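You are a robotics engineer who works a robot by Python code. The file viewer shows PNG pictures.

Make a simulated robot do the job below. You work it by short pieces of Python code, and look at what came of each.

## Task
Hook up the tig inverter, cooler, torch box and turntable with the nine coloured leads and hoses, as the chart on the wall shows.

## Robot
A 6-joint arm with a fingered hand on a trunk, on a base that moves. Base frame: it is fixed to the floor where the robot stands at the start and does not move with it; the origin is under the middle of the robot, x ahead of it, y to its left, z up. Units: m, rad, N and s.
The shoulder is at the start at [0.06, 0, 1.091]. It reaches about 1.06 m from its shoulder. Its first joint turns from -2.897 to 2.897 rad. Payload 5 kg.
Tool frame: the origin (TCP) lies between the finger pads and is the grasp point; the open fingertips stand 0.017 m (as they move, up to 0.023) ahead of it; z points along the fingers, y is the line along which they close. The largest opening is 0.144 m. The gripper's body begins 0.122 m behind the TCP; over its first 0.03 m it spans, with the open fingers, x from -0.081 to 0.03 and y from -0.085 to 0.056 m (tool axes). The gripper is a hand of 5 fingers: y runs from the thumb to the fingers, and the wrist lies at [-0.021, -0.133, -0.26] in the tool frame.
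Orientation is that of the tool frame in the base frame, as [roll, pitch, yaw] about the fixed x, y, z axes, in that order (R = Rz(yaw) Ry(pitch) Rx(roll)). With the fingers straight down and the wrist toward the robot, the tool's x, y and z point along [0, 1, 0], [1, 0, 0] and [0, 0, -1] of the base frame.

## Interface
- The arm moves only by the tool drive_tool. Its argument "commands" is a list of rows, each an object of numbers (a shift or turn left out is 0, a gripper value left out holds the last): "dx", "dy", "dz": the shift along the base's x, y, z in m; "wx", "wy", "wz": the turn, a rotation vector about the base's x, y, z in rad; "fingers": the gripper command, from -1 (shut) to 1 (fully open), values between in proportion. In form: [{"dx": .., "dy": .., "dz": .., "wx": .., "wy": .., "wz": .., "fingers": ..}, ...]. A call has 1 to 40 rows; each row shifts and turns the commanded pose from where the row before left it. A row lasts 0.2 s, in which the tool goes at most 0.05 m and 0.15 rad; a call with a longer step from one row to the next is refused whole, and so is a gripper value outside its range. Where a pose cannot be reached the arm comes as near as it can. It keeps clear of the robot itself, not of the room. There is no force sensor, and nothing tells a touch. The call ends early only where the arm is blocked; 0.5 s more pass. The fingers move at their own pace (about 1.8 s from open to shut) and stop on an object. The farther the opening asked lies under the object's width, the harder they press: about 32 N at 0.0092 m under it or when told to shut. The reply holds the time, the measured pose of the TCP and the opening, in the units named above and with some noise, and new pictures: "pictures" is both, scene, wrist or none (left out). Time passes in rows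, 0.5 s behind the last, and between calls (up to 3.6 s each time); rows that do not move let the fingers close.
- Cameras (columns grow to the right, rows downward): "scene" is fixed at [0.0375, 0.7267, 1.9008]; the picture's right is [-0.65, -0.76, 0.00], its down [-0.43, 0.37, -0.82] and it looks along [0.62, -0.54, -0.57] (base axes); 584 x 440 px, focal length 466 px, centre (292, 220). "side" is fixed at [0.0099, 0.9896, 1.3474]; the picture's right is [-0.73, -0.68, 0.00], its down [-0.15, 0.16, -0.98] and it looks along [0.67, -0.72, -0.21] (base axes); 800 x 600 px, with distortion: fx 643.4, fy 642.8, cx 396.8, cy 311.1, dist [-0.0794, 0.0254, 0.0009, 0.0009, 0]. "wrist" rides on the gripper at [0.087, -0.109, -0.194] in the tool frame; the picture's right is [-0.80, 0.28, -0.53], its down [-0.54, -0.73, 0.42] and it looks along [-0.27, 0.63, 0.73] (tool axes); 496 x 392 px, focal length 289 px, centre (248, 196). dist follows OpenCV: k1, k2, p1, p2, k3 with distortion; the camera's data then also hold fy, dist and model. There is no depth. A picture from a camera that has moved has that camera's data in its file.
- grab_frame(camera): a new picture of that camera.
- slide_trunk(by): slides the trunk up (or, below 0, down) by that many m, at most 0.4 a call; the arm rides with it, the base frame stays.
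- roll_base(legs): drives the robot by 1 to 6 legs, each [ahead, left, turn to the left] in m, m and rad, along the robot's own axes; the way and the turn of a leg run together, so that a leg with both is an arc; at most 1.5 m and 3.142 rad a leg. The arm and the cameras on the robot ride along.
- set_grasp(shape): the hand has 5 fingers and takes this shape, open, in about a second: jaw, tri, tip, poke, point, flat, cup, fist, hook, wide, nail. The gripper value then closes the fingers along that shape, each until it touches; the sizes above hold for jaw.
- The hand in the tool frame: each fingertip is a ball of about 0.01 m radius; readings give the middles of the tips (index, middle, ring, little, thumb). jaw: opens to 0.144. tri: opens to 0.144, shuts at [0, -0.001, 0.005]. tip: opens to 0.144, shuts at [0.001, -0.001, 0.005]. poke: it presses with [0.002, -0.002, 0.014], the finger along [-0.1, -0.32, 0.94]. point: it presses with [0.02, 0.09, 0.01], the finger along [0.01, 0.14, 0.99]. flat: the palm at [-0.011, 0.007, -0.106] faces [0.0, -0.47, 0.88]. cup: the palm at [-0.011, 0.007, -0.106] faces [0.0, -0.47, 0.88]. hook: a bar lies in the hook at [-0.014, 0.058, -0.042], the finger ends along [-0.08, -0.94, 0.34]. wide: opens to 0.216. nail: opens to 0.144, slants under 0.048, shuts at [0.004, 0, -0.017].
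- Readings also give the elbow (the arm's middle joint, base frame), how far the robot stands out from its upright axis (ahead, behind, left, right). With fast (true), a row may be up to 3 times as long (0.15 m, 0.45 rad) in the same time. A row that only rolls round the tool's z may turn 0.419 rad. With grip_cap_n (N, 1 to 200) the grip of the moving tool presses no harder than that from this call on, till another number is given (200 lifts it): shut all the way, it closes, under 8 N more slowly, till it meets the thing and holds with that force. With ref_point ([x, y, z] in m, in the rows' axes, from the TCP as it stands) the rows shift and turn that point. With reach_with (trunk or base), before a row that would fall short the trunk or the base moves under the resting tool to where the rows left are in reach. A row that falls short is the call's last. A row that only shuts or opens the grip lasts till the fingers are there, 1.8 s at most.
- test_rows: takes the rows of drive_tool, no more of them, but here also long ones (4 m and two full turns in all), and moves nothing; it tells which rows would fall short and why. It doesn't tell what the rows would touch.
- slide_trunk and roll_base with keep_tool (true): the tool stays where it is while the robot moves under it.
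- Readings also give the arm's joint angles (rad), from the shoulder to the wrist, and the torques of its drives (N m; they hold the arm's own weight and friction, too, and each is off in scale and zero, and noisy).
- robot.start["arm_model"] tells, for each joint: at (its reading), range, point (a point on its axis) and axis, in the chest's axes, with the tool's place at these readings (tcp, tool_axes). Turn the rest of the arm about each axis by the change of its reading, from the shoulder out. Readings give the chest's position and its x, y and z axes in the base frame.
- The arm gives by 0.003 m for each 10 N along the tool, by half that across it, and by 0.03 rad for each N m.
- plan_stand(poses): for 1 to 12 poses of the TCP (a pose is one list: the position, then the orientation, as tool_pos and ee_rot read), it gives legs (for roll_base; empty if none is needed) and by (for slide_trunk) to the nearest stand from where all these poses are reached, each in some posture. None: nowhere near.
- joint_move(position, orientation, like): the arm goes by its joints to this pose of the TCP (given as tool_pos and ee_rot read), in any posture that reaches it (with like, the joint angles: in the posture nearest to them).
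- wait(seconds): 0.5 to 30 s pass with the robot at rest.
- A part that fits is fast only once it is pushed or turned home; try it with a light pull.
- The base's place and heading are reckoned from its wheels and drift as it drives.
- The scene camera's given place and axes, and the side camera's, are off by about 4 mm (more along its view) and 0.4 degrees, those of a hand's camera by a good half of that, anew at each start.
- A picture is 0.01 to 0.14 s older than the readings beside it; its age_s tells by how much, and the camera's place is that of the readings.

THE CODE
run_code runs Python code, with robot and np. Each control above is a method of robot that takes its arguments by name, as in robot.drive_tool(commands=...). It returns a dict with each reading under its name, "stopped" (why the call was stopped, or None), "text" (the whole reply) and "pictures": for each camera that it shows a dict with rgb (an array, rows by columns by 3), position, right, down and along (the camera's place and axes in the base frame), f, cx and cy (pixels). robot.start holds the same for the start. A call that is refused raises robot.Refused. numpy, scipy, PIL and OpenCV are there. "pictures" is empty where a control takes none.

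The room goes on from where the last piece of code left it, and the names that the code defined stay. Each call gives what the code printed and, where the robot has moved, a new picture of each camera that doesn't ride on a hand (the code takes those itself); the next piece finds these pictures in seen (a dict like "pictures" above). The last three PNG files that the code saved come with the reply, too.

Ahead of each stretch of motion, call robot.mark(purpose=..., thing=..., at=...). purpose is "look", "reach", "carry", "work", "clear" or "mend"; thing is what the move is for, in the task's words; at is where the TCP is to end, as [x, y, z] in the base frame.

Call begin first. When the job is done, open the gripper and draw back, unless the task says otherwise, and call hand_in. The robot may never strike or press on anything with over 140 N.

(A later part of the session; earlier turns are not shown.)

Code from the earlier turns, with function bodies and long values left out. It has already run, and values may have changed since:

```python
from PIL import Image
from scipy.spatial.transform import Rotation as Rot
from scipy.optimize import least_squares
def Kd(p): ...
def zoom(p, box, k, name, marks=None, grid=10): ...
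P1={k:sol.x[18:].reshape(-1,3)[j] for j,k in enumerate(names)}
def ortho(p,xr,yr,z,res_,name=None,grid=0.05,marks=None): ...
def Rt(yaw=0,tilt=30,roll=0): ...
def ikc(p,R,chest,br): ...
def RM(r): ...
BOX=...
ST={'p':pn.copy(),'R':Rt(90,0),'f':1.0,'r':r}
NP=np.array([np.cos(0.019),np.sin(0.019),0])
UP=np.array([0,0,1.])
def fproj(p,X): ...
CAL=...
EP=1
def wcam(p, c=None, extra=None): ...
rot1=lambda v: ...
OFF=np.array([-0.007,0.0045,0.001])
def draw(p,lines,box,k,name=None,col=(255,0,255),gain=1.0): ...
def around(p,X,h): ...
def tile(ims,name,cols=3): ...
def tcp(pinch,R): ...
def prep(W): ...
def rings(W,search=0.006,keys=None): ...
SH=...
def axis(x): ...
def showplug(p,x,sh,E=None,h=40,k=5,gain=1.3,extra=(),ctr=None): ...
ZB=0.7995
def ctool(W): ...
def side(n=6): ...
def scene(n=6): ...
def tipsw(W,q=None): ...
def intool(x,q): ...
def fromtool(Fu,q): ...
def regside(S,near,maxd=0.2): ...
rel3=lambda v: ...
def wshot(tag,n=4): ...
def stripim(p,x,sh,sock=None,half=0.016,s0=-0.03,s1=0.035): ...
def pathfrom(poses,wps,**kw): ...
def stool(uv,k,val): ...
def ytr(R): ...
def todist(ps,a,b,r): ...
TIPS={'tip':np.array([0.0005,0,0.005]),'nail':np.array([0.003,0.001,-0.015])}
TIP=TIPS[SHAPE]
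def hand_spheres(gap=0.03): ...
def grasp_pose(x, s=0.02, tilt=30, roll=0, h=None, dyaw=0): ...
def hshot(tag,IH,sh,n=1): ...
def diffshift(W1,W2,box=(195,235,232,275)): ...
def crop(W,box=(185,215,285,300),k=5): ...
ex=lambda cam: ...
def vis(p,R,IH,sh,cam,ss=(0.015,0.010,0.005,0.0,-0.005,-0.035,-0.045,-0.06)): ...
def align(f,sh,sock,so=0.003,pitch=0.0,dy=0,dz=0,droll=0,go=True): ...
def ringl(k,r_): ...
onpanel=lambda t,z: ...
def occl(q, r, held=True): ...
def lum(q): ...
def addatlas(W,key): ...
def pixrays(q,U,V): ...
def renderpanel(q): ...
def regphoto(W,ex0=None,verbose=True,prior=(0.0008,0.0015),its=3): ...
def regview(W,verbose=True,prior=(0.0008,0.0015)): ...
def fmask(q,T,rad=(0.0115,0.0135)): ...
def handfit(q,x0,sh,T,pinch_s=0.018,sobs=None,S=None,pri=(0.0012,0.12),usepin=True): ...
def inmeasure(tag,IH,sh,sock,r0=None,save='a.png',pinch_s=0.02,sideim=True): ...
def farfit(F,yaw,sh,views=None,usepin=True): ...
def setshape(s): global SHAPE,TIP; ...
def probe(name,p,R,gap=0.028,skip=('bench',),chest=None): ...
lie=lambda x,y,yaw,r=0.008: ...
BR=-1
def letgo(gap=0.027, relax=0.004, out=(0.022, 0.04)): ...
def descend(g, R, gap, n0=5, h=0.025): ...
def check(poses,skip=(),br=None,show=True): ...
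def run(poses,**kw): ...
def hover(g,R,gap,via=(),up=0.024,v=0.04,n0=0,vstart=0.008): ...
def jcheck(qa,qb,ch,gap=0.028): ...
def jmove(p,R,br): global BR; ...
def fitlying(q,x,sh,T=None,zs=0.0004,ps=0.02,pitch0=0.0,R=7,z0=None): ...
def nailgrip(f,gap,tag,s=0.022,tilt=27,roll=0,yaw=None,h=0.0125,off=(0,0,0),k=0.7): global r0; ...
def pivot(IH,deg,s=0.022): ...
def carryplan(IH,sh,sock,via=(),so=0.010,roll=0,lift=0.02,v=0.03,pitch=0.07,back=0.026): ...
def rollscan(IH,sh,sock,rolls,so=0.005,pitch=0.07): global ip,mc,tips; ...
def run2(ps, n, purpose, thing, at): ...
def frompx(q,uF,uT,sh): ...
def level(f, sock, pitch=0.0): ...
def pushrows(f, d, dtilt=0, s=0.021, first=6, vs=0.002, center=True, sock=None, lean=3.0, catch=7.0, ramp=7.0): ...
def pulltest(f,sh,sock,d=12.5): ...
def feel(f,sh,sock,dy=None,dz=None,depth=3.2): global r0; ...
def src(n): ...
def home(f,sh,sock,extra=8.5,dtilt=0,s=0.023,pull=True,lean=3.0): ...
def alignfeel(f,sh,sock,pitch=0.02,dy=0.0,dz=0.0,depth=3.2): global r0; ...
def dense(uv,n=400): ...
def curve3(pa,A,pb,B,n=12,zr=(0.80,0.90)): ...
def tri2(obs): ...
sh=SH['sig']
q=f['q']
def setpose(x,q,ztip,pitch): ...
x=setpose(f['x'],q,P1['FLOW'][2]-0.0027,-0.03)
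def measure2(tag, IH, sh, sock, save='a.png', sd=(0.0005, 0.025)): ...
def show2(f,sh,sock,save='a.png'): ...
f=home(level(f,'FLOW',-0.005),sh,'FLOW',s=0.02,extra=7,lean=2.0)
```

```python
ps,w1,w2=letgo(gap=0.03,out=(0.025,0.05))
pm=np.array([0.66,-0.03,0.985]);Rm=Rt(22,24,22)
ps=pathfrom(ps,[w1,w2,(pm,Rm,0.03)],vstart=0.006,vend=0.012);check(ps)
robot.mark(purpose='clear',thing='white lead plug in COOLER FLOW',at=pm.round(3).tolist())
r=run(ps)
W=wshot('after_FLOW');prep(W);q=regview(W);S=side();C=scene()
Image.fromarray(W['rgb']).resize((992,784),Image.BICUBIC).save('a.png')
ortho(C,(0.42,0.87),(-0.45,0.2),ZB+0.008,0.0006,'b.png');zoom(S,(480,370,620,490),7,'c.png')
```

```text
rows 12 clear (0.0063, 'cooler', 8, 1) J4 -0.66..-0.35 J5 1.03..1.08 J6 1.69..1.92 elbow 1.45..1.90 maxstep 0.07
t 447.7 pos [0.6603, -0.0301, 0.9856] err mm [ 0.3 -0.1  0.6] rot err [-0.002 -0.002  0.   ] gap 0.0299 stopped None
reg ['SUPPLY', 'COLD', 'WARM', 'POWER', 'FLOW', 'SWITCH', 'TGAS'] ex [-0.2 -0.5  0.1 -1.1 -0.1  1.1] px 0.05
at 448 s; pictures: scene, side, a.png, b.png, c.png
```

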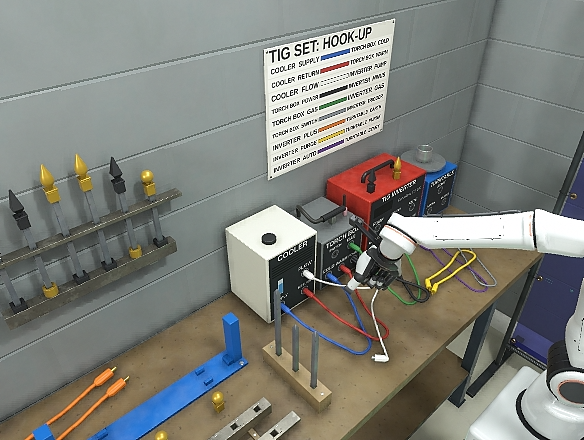

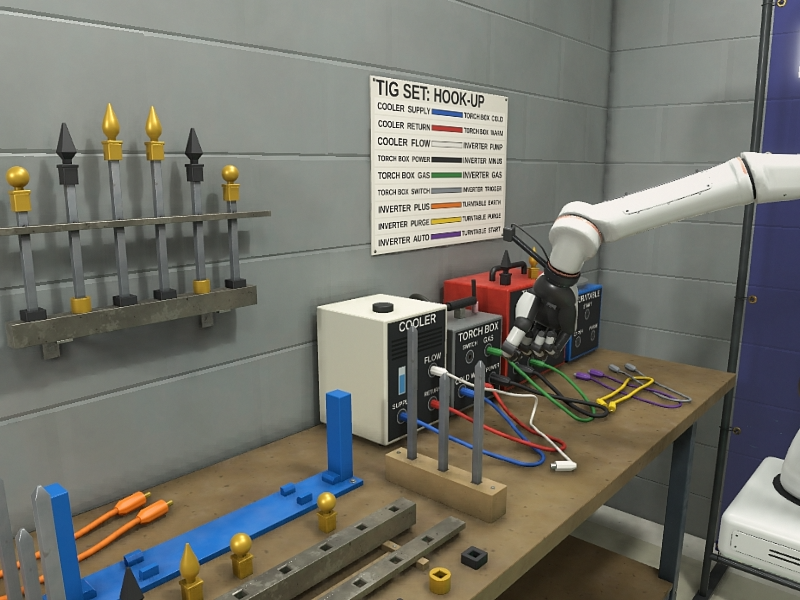

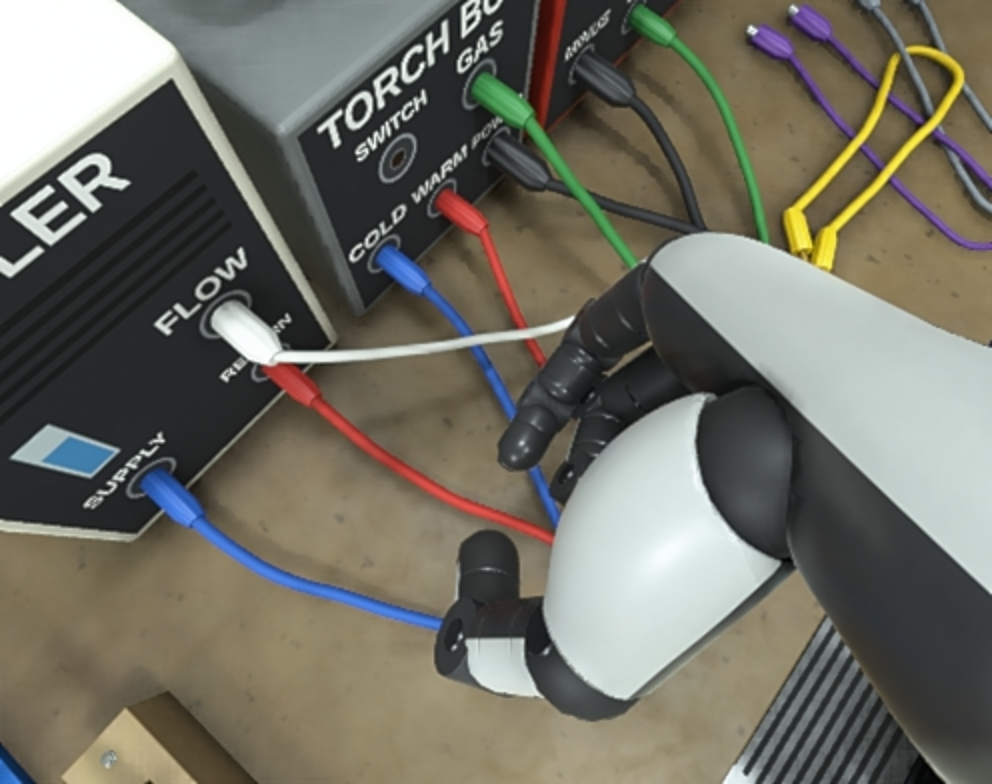

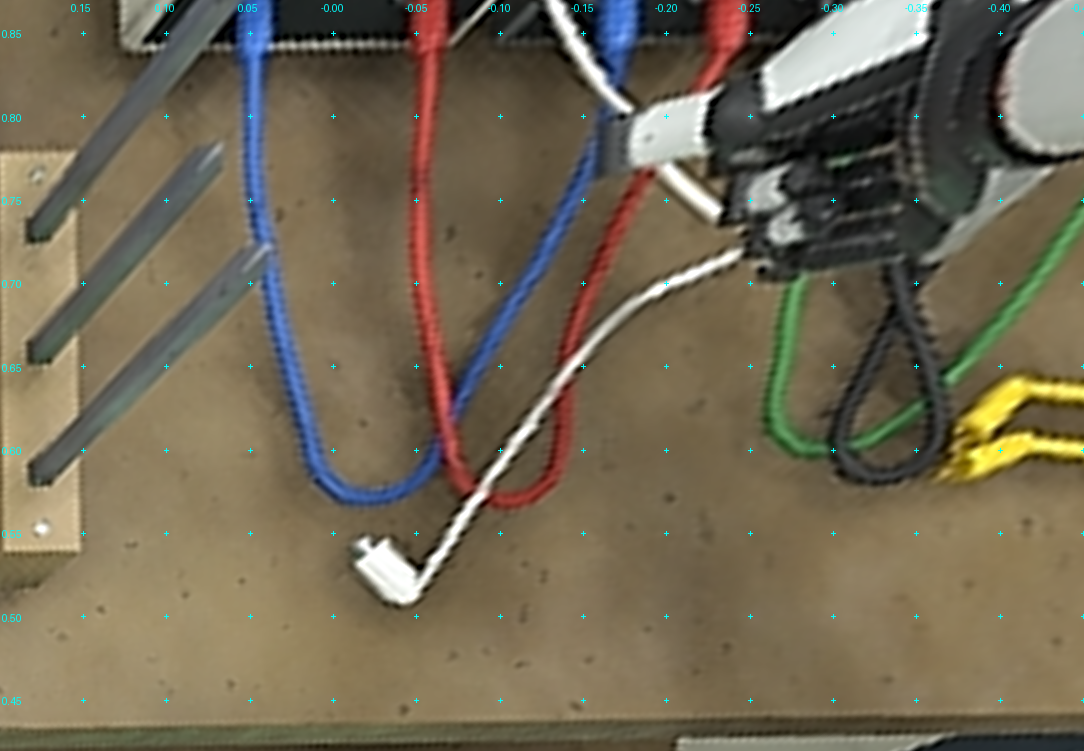

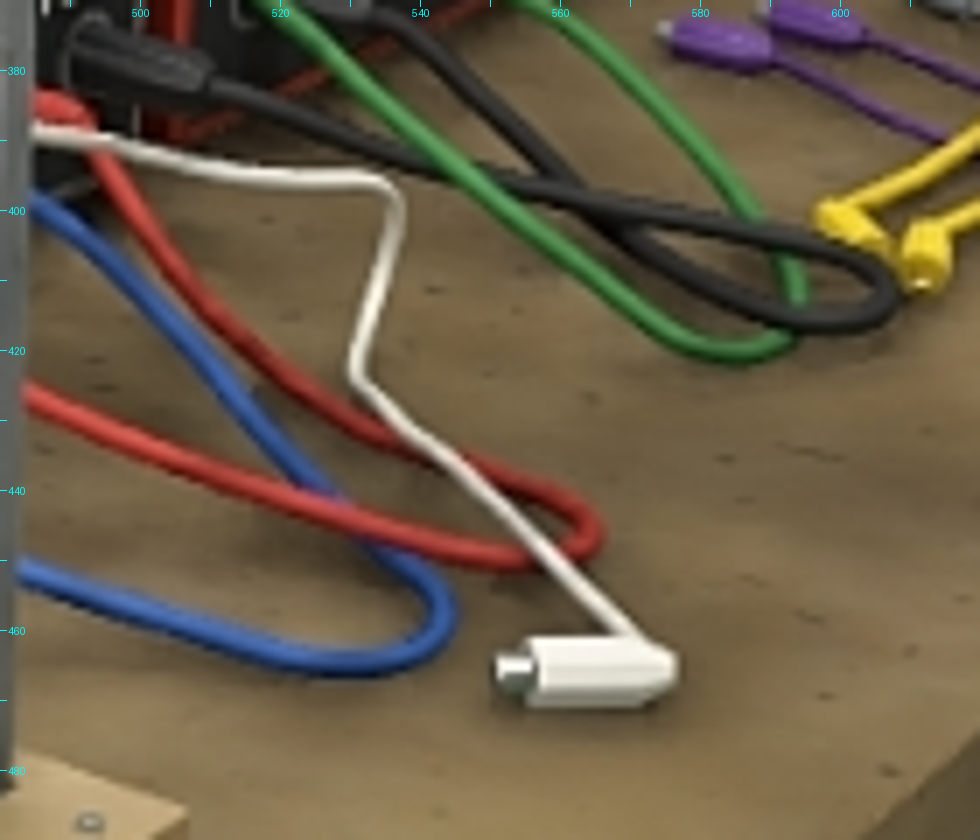

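```python
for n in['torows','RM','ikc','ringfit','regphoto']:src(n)
fw1=farfit((0.54,-0.021),43,sh,usepin=False);tile(fw1['ims'],'a.png',2)
for ch in([0.05,-0.45,0.996],[0.03,-0.42,0.996]):
    print(ch)
    for nm,p,R_ in[('w1',(0.526,-0.035,0.796),Rt(43,24,0)),('y2',(0.6,-0.40,0.796),Rt(105,20,0)),('y1',(0.63,-0.45,0.796),Rt(70,24,0)),('gr2',(0.685,-0.715,0.796),Rt(-35,24,0)),('gr2b',(0.55,-0.80,0.796),Rt(-75,24,0)),('front',(0.5,-0.3,0.796),Rt(-80,24,0)),('front',(0.52,-0.45,0.796),Rt(-60,24,0))]:probe(nm,np.array(p),R_,chest=ch)
    for k,ro in(('SWITCH',8),('PUMP',20),('IPURGE',12),('TPURGE',10),('START',10)):probe(k,P1[k]-NP*0.02-UP*0.012,Rt(2,24,ro),chest=ch)
```

```text
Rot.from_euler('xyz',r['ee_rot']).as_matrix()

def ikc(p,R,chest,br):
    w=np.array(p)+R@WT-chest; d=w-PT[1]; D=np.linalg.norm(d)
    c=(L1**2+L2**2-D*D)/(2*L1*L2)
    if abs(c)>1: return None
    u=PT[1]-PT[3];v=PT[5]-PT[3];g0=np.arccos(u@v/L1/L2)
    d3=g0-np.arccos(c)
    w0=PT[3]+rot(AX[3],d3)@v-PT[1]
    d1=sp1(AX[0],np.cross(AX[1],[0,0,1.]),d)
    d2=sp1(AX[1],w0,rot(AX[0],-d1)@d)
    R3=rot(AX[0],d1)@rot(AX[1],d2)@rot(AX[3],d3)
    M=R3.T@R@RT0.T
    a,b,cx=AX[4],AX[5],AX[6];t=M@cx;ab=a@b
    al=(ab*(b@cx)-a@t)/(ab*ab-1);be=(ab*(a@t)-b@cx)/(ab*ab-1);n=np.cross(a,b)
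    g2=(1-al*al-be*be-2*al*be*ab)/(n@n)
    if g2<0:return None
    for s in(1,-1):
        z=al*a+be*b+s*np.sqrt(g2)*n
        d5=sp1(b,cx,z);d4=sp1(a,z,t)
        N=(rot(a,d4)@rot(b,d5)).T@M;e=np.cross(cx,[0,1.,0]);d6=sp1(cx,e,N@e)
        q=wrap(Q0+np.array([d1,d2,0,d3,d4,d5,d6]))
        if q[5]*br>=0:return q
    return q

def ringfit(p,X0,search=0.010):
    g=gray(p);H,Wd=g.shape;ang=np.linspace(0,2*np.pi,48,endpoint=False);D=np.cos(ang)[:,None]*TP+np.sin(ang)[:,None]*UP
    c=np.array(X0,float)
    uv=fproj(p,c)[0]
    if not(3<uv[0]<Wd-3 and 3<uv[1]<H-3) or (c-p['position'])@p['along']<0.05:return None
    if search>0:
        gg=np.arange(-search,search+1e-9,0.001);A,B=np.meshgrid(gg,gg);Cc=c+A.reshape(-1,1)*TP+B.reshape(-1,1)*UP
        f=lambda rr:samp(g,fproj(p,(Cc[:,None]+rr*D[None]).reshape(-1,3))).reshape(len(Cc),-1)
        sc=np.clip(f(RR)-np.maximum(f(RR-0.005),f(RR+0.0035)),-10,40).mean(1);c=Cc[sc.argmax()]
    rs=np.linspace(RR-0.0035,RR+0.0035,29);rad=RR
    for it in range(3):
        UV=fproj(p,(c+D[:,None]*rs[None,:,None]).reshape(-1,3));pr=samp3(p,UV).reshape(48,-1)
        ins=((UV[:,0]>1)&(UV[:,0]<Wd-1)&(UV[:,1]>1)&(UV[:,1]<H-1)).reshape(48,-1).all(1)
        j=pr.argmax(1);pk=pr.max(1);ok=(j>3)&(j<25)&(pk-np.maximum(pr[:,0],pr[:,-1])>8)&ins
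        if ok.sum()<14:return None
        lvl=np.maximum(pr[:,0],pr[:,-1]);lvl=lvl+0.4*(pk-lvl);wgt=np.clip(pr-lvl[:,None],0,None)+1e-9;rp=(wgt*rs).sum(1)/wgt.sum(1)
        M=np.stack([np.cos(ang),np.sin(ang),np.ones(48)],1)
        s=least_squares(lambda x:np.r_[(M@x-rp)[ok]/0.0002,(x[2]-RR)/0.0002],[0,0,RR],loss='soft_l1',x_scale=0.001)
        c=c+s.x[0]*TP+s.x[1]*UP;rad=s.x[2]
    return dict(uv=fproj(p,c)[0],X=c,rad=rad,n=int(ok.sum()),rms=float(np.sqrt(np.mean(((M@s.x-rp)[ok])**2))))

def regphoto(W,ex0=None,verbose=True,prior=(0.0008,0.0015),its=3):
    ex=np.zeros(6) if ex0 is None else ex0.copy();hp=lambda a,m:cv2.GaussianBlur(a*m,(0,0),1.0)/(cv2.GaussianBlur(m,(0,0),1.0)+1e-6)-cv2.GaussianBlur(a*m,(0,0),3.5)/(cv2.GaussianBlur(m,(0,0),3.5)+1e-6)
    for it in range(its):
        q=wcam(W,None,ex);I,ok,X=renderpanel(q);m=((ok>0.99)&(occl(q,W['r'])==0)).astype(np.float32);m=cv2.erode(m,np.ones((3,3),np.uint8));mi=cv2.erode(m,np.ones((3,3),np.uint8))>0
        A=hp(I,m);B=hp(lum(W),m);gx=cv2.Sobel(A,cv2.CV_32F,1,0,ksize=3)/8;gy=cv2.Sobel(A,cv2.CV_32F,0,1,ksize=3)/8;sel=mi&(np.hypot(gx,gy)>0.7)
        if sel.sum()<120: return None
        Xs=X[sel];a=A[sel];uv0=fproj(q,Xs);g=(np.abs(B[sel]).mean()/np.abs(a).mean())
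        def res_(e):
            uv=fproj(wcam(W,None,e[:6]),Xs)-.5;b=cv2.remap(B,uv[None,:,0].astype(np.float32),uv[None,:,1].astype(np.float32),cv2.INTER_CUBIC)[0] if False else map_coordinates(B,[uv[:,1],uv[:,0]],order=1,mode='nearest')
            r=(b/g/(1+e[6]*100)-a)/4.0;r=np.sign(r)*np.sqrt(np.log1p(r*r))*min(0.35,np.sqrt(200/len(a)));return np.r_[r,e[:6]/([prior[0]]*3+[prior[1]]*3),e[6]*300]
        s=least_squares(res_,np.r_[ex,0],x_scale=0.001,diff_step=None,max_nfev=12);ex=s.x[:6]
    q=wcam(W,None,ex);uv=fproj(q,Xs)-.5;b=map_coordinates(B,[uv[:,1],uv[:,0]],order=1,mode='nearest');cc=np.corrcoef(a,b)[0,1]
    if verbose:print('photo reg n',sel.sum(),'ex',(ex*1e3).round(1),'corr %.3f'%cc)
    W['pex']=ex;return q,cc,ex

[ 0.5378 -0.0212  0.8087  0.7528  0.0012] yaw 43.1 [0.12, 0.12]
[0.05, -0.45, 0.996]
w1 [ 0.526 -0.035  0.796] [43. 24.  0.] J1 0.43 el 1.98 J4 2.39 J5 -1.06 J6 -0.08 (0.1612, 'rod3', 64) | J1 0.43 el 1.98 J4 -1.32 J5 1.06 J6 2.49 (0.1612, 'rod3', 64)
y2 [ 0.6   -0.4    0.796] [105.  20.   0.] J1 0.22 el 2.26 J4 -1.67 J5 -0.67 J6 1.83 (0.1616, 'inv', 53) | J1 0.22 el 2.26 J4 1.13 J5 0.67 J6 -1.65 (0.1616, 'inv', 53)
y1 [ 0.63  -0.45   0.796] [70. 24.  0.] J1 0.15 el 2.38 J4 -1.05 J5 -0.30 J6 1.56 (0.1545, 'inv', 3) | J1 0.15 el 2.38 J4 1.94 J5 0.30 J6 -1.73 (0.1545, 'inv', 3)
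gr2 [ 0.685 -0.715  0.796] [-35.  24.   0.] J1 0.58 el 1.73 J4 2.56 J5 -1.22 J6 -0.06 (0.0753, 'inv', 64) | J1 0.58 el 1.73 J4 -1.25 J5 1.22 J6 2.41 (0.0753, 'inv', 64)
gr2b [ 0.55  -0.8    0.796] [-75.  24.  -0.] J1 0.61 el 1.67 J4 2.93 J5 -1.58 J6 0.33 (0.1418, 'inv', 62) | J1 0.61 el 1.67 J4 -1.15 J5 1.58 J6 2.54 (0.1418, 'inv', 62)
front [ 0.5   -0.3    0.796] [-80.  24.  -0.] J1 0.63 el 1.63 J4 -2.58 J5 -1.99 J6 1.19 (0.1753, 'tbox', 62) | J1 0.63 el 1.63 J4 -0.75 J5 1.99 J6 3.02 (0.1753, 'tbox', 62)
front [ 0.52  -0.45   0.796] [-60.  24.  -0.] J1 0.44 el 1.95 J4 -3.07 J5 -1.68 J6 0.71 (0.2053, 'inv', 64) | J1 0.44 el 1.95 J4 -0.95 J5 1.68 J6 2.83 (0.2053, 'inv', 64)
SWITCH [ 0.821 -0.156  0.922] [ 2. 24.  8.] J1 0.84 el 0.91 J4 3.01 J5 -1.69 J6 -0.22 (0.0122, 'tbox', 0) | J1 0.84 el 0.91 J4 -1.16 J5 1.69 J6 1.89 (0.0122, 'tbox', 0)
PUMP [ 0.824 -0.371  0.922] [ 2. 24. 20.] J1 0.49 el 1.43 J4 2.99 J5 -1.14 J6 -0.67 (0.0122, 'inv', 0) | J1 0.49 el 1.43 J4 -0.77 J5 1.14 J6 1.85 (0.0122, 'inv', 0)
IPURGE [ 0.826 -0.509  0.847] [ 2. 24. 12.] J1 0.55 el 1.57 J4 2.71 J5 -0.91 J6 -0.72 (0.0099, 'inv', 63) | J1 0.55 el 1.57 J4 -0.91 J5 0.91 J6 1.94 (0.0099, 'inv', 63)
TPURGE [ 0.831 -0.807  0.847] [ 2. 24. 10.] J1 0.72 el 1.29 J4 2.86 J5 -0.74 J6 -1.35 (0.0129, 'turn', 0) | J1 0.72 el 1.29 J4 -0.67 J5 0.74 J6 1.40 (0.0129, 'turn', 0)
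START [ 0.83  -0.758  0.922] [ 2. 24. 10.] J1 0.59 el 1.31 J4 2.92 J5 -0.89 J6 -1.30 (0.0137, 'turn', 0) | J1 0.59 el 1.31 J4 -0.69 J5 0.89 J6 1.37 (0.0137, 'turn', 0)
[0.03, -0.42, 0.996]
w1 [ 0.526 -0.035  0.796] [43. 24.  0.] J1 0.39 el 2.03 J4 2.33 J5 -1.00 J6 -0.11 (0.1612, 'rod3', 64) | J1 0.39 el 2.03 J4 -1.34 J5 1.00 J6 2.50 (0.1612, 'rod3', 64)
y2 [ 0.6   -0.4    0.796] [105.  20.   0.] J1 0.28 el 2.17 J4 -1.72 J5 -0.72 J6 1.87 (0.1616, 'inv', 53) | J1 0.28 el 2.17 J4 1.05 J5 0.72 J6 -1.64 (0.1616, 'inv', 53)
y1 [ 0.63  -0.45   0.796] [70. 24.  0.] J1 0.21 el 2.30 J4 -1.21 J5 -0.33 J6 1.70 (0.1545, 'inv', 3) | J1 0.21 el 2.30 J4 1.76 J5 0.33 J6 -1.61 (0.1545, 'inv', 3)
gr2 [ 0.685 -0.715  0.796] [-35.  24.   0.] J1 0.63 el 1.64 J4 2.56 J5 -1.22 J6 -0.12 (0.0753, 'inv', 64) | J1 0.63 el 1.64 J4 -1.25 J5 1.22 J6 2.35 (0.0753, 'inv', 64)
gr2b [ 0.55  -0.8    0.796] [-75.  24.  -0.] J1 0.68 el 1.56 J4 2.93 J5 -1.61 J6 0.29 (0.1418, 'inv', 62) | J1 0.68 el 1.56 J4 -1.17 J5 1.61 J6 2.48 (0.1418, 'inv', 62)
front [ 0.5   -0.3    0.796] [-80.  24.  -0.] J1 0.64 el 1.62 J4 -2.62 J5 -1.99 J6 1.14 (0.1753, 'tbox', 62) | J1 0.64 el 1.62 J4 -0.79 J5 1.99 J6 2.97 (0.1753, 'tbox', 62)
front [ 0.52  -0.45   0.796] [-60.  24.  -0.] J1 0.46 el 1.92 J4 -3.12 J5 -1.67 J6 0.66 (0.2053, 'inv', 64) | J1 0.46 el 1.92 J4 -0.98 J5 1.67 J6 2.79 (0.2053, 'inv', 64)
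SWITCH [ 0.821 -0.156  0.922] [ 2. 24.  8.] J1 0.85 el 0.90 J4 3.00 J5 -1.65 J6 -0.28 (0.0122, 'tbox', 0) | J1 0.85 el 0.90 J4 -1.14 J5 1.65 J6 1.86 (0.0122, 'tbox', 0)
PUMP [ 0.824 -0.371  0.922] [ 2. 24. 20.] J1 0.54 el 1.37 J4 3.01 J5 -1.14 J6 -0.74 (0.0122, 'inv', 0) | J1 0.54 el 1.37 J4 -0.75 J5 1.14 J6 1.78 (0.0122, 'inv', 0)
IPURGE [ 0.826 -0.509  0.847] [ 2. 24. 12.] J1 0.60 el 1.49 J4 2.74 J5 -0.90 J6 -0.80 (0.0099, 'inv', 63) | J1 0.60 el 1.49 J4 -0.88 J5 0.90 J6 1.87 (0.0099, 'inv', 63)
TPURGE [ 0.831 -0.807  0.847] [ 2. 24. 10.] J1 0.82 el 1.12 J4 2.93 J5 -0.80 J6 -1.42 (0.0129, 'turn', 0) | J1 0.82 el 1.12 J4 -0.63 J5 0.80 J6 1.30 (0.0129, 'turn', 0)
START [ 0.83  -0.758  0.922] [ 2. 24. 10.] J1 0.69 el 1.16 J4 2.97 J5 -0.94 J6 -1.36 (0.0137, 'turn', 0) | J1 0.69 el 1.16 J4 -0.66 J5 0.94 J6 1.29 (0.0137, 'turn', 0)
at 448 s; pictures: a.png
```

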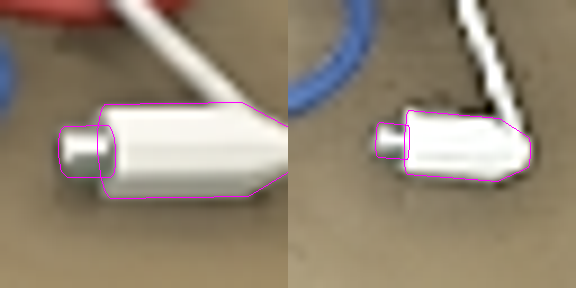

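```python
def EPT():
    e=CAL['ep'][EP];return rot1([0,0,e[2]]),np.array([e[0],e[1],0])
def toworld(r):
    Z,t=EPT()
    if 'raw_pos' not in r: r['raw_pos']=list(r['tool_pos']);r['raw_rot']=list(r['ee_rot']);r['raw_chest']=list(r['chest position'])
    r['tool_pos']=(Z@r['raw_pos']+t).round(4).tolist();r['chest position']=(Z@r['raw_chest']+t).round(4).tolist()
    r['ee_rot']=Rot.from_matrix(Z@Rot.from_euler('xyz',r['raw_rot']).as_matrix()).as_euler('xyz').tolist()
def rep(r):
    toworld(r);ST['r']=r;e=np.array(r['tool_pos'])-ST['p'];er=Rot.from_matrix(RM(r)@ST['R'].T).as_rotvec()
    print('t',r['time'],'pos',r['tool_pos'],'err mm',(e*1000).round(1),'rot err',er.round(3),'gap',r['finger_gap'],'stopped',r['stopped'])
def torows(poses):
    rows=[];p,R=ST['p'],ST['R'];Z,_=EPT()
    for a,B,f in poses:
        d=Z.T@(a-p);w=Z.T@Rot.from_matrix(B@R.T).as_rotvec();rows.append(dict(dx=float(d[0]),dy=float(d[1]),dz=float(d[2]),wx=float(w[0]),wy=float(w[1]),wz=float(w[2]),fingers=float(f)));p,R=a,B
    return rows
def jmove(p,R,br):
    global BR
    q_=ikc(p,R,np.array(ST['r']['chest position']),br);Z,t=EPT()
    r=robot.joint_move(position=[float(v) for v in Z.T@(np.array(p)-t)],orientation=Rot.from_matrix(Z.T@R).as_euler('xyz').tolist(),like=q_.tolist())
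    ST['p']=np.array(p,float);ST['R']=R.copy();BR=br;rep(r);print(r['joint angles'],r['chest position']);return r
def newepoch():
    global EP
    CAL['ep'][max(CAL['ep'])+1]=CAL['ep'][EP].copy();EP=max(CAL['ep'])
def setepoch(e):
    Z0,t0=EPT();CAL['ep'][EP]=np.array(e,float);Z,t=EPT()
    ST['p']=Z@Z0.T@(ST['p']-t0)+t;ST['R']=Z@Z0.T@ST['R'];toworld(ST['r'])
def fitepoch(Ws,search=0.012,prior=(0.02,0.02,0.01)):
    for W in Ws:print(rings(W,search))
    e0=CAL['ep'][EP].copy()
    def res_(x):
        c=dict(CAL);c['ep']=dict(CAL['ep']);c['ep'][EP]=x[:3];r=list((x[:3]-e0)/prior)
        for i,W in enumerate(Ws):
            ex=x[3+6*i:9+6*i];ks=list(W['rings'])
            r+=list(((fproj(wcam(W,c,ex),[P1[k] for k in ks])-[W['rings'][k]['uv'] for k in ks])/0.1).ravel())+list(ex/([0.0005]*3+[0.001]*3))
        return np.array(r)
    s=least_squares(res_,np.r_[e0,np.zeros(6*len(Ws))],x_scale=0.001,loss='soft_l1');print('epoch',s.x[:3].round(4),'ex',(s.x[3:]*1e3).round(1),'rms',np.sqrt(np.mean(s.fun**2)).round(2));setepoch(s.x[:3])
robot.mark(purpose='reach',thing='white lead, free plug',at=[0.526,-0.035,0.796])
r=robot.roll_base(legs=[[-0.015,-0.212,0]],keep_tool=True);newepoch();rep(r);print(r['robot x, y, heading'],r['joint angles'])
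W=wshot('base2');prep(W);fitepoch([W]);print(ST['p'],ST['r']['tool_pos'])
```

```text
t 452.7 pos [0.6607, -0.0245, 0.986] err mm [0.7 5.5 1. ] rot err [-0.002  0.     0.001] gap 0.0299 stopped None
[0.0469, -0.4235, 0.002] [-0.733, 0.37, 0.0, 1.449, -0.81, 1.342, 1.906]
{'SUPPLY': ([2.6, 2.2], np.float64(14.7), 38), 'COLD': ([3.7, 1.7], np.float64(14.7), 36), 'WARM': ([4.1, 1.8], np.float64(14.6), 38), 'POWER': ([3.9, 1.5], np.float64(14.8), 33), 'FLOW': ([3.2, 1.6], np.float64(14.8), 31), 'SWITCH': ([3.9, 1.6], np.float64(14.7), 48), 'TGAS': ([4.1, 1.5], np.float64(14.7), 38)}
epoch [-0.001  -0.004   0.0009] ex [-0.  -0.  -0.1  0.3 -0.2  0. ] rms 0.36
[ 0.659  -0.0334  0.985 ] [0.6597, -0.0279, 0.986]
at 453 s; pictures: scene, side
```

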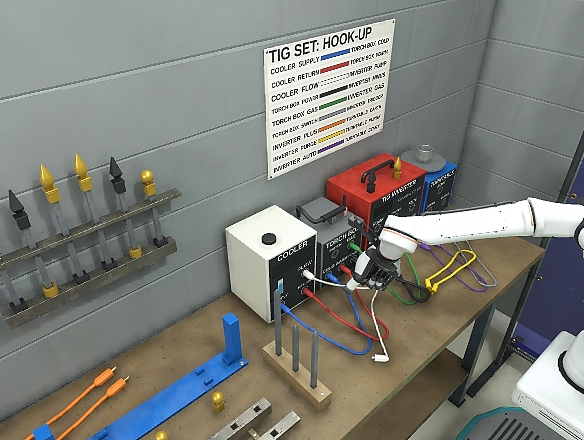

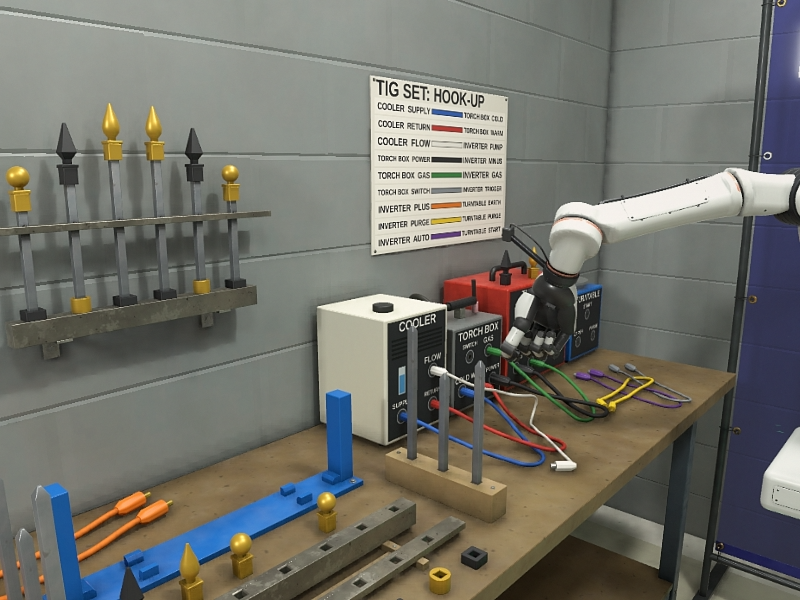

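```python
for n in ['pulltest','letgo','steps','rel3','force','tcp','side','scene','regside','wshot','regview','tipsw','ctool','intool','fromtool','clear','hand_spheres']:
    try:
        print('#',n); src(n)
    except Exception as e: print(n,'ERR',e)
print(SH); print(BOX); print(OFF)
S=side();C=scene()
Image.fromarray(S['rgb']).save('a.png');Image.fromarray(C['rgb']).save('b.png')
W=wshot('w1pre');Image.fromarray(W['rgb']).resize((992,784),Image.BICUBIC).save('c.png')
```

```text
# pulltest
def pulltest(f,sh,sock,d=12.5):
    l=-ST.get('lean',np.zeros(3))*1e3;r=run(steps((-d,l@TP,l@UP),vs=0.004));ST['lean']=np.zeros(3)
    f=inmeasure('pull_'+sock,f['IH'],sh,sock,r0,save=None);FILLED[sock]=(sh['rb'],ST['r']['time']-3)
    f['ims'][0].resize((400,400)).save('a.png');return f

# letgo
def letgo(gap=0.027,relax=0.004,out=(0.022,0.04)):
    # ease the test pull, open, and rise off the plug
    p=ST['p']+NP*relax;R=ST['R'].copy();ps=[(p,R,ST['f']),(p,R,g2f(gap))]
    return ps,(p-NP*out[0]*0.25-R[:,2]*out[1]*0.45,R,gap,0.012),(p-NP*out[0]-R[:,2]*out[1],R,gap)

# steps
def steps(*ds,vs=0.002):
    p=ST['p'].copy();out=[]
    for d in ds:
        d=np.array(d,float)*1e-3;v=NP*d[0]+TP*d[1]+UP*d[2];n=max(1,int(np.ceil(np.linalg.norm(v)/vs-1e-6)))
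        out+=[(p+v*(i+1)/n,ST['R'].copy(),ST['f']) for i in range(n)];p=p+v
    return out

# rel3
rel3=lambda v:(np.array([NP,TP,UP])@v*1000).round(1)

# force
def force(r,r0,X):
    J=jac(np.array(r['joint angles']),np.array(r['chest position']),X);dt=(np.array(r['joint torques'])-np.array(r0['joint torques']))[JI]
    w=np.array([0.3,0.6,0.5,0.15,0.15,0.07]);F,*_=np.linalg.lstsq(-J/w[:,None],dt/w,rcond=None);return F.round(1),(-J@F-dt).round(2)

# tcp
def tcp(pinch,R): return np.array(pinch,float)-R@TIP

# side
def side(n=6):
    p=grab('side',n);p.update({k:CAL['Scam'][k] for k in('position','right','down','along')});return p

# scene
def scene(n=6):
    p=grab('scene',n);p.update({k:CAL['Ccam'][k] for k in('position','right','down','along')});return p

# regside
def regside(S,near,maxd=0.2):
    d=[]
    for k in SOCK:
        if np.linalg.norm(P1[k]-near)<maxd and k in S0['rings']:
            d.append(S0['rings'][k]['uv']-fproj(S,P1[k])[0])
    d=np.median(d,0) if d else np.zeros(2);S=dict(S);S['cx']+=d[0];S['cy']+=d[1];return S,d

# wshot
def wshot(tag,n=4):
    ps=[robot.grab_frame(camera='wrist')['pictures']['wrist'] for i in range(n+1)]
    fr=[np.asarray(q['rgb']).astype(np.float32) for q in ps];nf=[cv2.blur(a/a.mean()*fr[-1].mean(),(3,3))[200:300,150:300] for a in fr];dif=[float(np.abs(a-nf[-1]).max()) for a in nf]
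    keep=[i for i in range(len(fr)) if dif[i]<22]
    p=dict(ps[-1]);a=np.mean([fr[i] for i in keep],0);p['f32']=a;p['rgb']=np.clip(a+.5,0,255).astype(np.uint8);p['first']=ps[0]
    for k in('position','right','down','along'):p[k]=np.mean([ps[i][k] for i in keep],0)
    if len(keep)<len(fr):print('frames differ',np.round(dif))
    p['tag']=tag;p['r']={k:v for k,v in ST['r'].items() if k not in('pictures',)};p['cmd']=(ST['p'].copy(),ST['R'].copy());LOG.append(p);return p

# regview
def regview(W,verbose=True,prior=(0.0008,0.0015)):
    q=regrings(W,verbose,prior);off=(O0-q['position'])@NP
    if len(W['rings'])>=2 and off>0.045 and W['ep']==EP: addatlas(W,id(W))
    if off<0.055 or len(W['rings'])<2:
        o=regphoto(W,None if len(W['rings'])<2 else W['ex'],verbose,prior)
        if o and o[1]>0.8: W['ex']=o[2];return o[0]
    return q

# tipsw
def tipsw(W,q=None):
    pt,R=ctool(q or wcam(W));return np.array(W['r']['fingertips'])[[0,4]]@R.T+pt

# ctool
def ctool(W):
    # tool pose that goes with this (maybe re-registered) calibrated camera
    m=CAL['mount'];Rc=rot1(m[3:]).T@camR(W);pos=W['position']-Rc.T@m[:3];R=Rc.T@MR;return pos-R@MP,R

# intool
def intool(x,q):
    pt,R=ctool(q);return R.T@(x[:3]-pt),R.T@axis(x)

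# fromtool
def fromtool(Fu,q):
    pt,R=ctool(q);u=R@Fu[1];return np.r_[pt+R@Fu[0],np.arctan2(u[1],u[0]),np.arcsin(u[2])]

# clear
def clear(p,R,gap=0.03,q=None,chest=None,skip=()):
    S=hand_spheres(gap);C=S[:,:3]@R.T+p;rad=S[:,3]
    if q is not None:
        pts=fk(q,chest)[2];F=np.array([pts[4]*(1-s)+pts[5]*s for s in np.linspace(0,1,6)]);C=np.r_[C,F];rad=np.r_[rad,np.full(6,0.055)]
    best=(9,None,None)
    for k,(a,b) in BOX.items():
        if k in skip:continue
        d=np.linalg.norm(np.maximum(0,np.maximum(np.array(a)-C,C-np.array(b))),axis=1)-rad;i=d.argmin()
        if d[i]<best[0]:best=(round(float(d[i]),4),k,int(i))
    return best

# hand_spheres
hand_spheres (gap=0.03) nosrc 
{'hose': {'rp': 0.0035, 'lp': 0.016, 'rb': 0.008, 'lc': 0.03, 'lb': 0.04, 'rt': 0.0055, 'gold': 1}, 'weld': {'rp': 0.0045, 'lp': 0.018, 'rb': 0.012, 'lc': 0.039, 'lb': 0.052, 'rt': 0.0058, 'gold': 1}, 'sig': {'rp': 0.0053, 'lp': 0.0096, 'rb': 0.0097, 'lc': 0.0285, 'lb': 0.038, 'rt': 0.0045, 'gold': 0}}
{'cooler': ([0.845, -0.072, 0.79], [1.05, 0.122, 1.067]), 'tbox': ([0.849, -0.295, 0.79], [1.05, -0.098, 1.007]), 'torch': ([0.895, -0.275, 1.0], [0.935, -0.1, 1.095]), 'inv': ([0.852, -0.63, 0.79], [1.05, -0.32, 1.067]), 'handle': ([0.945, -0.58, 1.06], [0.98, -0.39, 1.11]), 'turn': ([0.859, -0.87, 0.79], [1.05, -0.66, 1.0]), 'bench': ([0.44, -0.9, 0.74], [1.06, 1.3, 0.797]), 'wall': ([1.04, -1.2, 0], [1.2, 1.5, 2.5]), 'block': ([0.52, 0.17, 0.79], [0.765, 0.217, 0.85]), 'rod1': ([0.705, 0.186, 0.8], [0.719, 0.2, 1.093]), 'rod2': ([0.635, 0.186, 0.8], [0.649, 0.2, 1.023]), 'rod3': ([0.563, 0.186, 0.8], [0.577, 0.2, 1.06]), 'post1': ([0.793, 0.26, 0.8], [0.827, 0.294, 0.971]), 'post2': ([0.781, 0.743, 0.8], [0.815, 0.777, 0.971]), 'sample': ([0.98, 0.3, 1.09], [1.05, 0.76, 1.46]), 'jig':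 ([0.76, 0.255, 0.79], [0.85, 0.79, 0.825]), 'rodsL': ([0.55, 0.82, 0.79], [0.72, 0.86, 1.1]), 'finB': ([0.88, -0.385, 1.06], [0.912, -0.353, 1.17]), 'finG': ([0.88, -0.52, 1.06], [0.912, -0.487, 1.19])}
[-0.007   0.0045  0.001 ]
at 453 s; pictures: a.png, b.png, c.png
```

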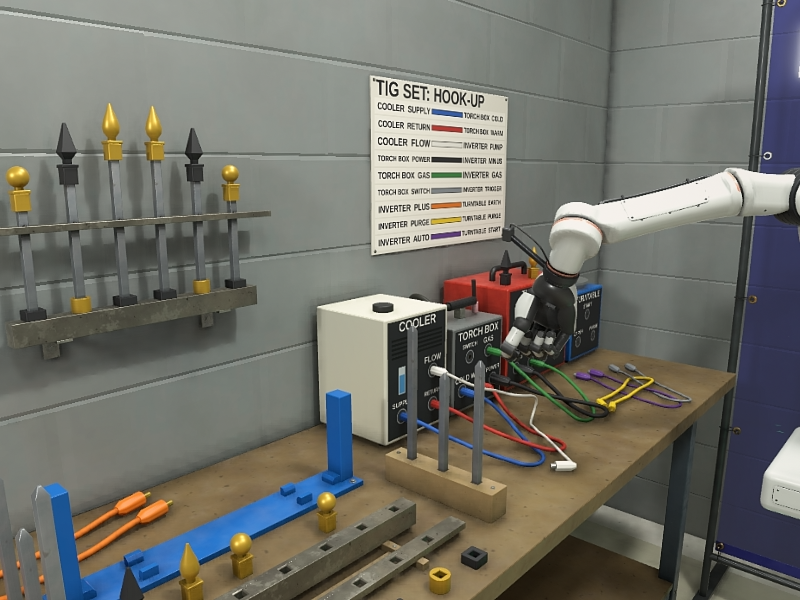

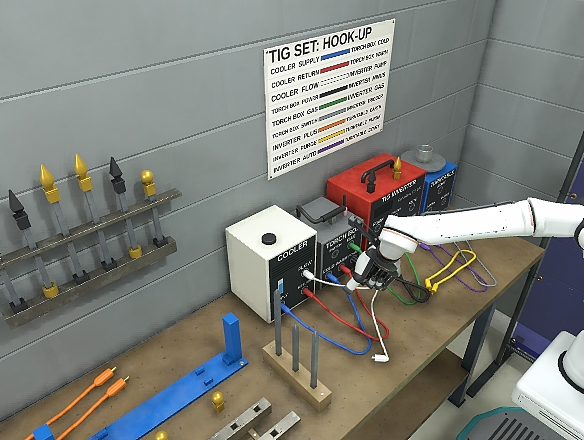

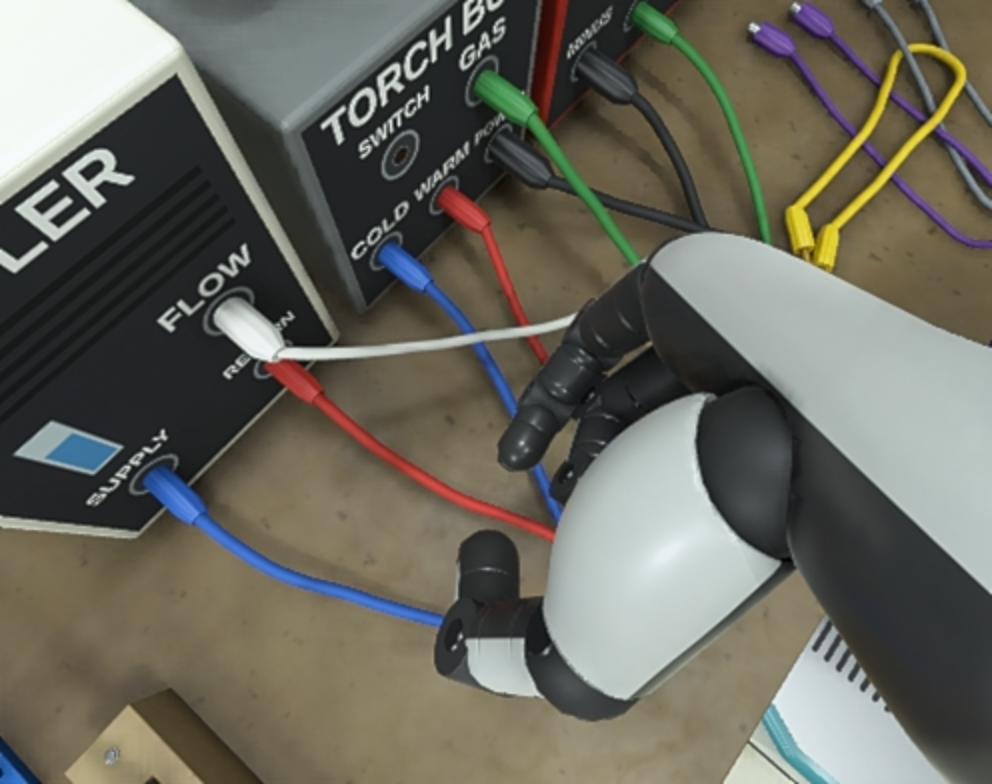

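```python
print(fw1['x'],np.degrees(fw1['x'][3]))
zoom(S,(480,360,620,490),7,'a.png');zoom(C,(320,260,420,380),8,'b.png')
ortho(C,(0.45,0.72),(-0.2,0.12),ZB+0.008,0.0004,'c.png',grid=0.02)
print(ST['p'],ST['r']['tool_pos'],ytr(ST['R']),ytr(RM(ST['r'])),ST['r']['joint angles'],ST['r']['chest position'])
print(ST['r']['text'])
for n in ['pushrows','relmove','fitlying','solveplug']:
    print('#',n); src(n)
```

```text
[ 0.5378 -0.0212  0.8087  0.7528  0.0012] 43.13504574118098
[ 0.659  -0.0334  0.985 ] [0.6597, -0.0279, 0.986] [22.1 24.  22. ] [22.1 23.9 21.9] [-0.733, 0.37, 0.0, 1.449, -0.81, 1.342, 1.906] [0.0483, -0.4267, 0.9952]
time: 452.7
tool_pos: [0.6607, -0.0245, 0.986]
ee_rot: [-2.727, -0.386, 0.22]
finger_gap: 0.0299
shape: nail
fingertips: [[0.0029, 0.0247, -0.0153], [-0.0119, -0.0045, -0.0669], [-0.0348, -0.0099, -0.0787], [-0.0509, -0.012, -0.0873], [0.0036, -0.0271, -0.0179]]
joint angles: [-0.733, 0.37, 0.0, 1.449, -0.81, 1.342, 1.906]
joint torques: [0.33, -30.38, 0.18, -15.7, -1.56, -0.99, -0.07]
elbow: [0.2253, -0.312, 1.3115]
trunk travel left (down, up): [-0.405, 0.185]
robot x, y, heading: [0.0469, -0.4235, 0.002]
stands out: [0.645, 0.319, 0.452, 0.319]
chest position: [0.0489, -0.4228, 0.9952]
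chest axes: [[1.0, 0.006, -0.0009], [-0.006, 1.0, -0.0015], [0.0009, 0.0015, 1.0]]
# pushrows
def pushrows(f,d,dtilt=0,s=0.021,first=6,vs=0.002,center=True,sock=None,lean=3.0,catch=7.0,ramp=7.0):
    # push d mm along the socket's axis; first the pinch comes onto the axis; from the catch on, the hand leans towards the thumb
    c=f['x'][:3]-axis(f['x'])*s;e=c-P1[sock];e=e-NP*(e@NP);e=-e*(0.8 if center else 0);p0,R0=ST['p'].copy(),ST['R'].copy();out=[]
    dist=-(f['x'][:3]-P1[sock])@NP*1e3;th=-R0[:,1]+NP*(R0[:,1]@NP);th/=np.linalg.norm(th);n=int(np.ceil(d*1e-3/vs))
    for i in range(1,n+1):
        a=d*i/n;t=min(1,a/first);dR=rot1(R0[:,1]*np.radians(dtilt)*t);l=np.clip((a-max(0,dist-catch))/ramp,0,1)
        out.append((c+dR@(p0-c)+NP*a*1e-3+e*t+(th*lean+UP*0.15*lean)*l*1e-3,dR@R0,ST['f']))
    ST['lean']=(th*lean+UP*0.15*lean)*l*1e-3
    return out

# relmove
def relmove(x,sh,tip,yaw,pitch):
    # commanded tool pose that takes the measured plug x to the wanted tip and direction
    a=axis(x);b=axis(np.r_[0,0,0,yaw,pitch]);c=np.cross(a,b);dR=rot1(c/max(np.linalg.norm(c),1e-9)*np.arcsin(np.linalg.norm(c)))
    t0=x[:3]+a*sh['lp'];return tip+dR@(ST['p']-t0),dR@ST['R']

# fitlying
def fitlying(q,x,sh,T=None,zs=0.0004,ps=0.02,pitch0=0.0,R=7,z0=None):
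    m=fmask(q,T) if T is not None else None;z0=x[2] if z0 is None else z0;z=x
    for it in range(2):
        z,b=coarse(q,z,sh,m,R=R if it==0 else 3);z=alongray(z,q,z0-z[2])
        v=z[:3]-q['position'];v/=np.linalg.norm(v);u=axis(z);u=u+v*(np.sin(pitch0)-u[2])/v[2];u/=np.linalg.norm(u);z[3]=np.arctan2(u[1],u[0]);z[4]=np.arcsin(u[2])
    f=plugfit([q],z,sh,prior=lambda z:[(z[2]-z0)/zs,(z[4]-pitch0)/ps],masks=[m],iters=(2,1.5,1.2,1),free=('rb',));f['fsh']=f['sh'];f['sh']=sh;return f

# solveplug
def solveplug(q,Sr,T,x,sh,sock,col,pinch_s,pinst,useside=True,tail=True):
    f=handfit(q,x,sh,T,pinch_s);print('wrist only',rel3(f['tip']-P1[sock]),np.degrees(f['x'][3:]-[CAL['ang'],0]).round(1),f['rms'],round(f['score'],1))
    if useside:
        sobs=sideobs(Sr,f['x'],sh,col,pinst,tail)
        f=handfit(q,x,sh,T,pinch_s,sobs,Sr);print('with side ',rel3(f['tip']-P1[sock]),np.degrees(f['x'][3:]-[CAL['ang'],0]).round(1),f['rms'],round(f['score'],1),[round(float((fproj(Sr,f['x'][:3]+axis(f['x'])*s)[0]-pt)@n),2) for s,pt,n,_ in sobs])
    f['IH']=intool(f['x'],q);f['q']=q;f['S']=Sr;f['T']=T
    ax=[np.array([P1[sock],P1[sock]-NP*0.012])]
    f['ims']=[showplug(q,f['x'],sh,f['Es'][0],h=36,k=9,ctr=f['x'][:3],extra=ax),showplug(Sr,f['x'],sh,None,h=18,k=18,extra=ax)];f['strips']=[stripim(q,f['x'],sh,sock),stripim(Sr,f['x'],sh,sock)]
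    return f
at 453 s; pictures: a.png, b.png, c.png
```

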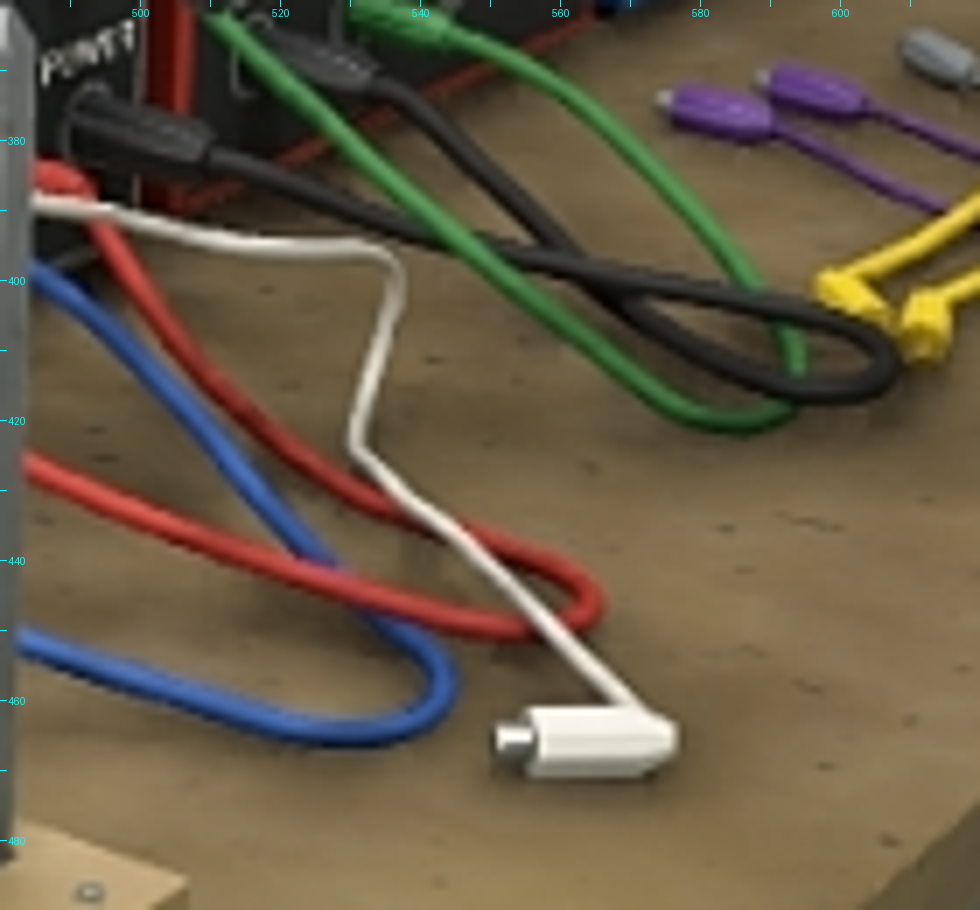

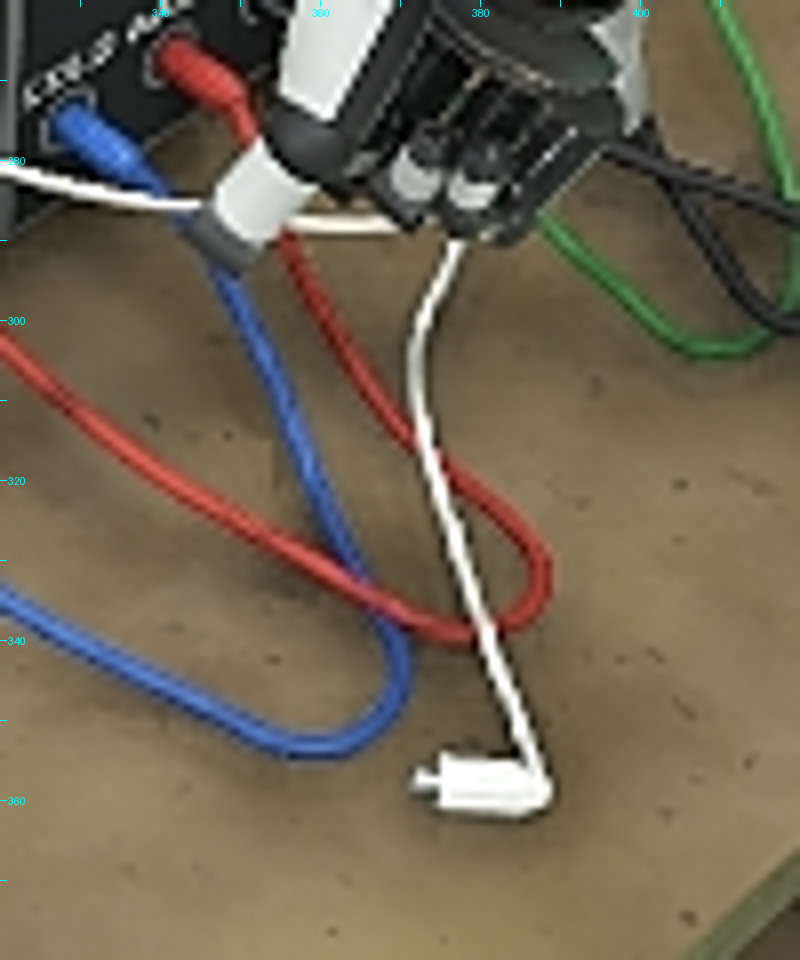

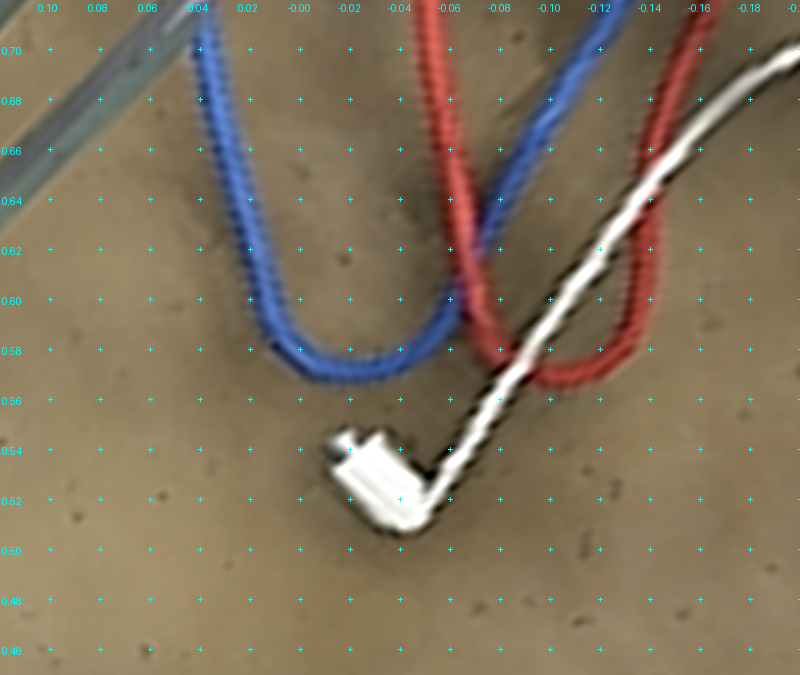

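```python
ST['p']=np.array(ST['r']['tool_pos'])
sh=SH['sig']
fw1=farfit(fw1['x'][:2],43,sh)
g,R=grasp_pose(fw1['x'],s=0.019,tilt=24,h=0.0105)
ps=hover(g,R,0.03,via=[(np.array([0.57,-0.035,0.93]),Rt(36,24,10),0.03)])
check(ps);print(g,ytr(R))
for ro in (0,10,20): probe('PUMP',tcp(P1['PUMP']-NP*0.02,Rt(0,28,ro)),Rt(0,28,ro))
tile(fw1['ims'],'a.png')
print(TIP,TIPS)
```

```text
[ 0.5374 -0.0215  0.8087  0.7567  0.003 ] yaw 43.4 [0.17, 0.19]
rows 10 clear (0.0251, 'bench', 8, 9) J4 -1.31..-0.83 J5 1.05..1.31 J6 1.92..2.44 elbow 1.50..2.04 maxstep 0.12
[ 0.5253 -0.0315  0.796 ] [43.4 24.   0. ]
PUMP [ 0.829 -0.37   0.919] [ 0. 28. -0.] J1 0.56 el 1.44 J4 2.63 J5 -1.30 J6 -0.32 (0.0099, 'inv', 0) | J1 0.56 el 1.44 J4 -1.24 J5 1.30 J6 2.09 (0.0099, 'inv', 0)
PUMP [ 0.829 -0.368  0.92 ] [-0. 28. 10.] J1 0.51 el 1.47 J4 2.75 J5 -1.18 J6 -0.44 (0.0099, 'inv', 0) | J1 0.51 el 1.47 J4 -1.03 J5 1.18 J6 2.06 (0.0099, 'inv', 0)
PUMP [ 0.829 -0.365  0.921] [-0. 28. 20.] J1 0.47 el 1.49 J4 2.91 J5 -1.06 J6 -0.59 (0.0099, 'inv', 0) | J1 0.47 el 1.49 J4 -0.80 J5 1.06 J6 1.98 (0.0099, 'inv', 0)
[ 0.003  0.001 -0.015] {'tip': array([0.0005, 0.    , 0.005 ]), 'nail': array([ 0.003,  0.001, -0.015])}
at 453 s; pictures: a.png
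```

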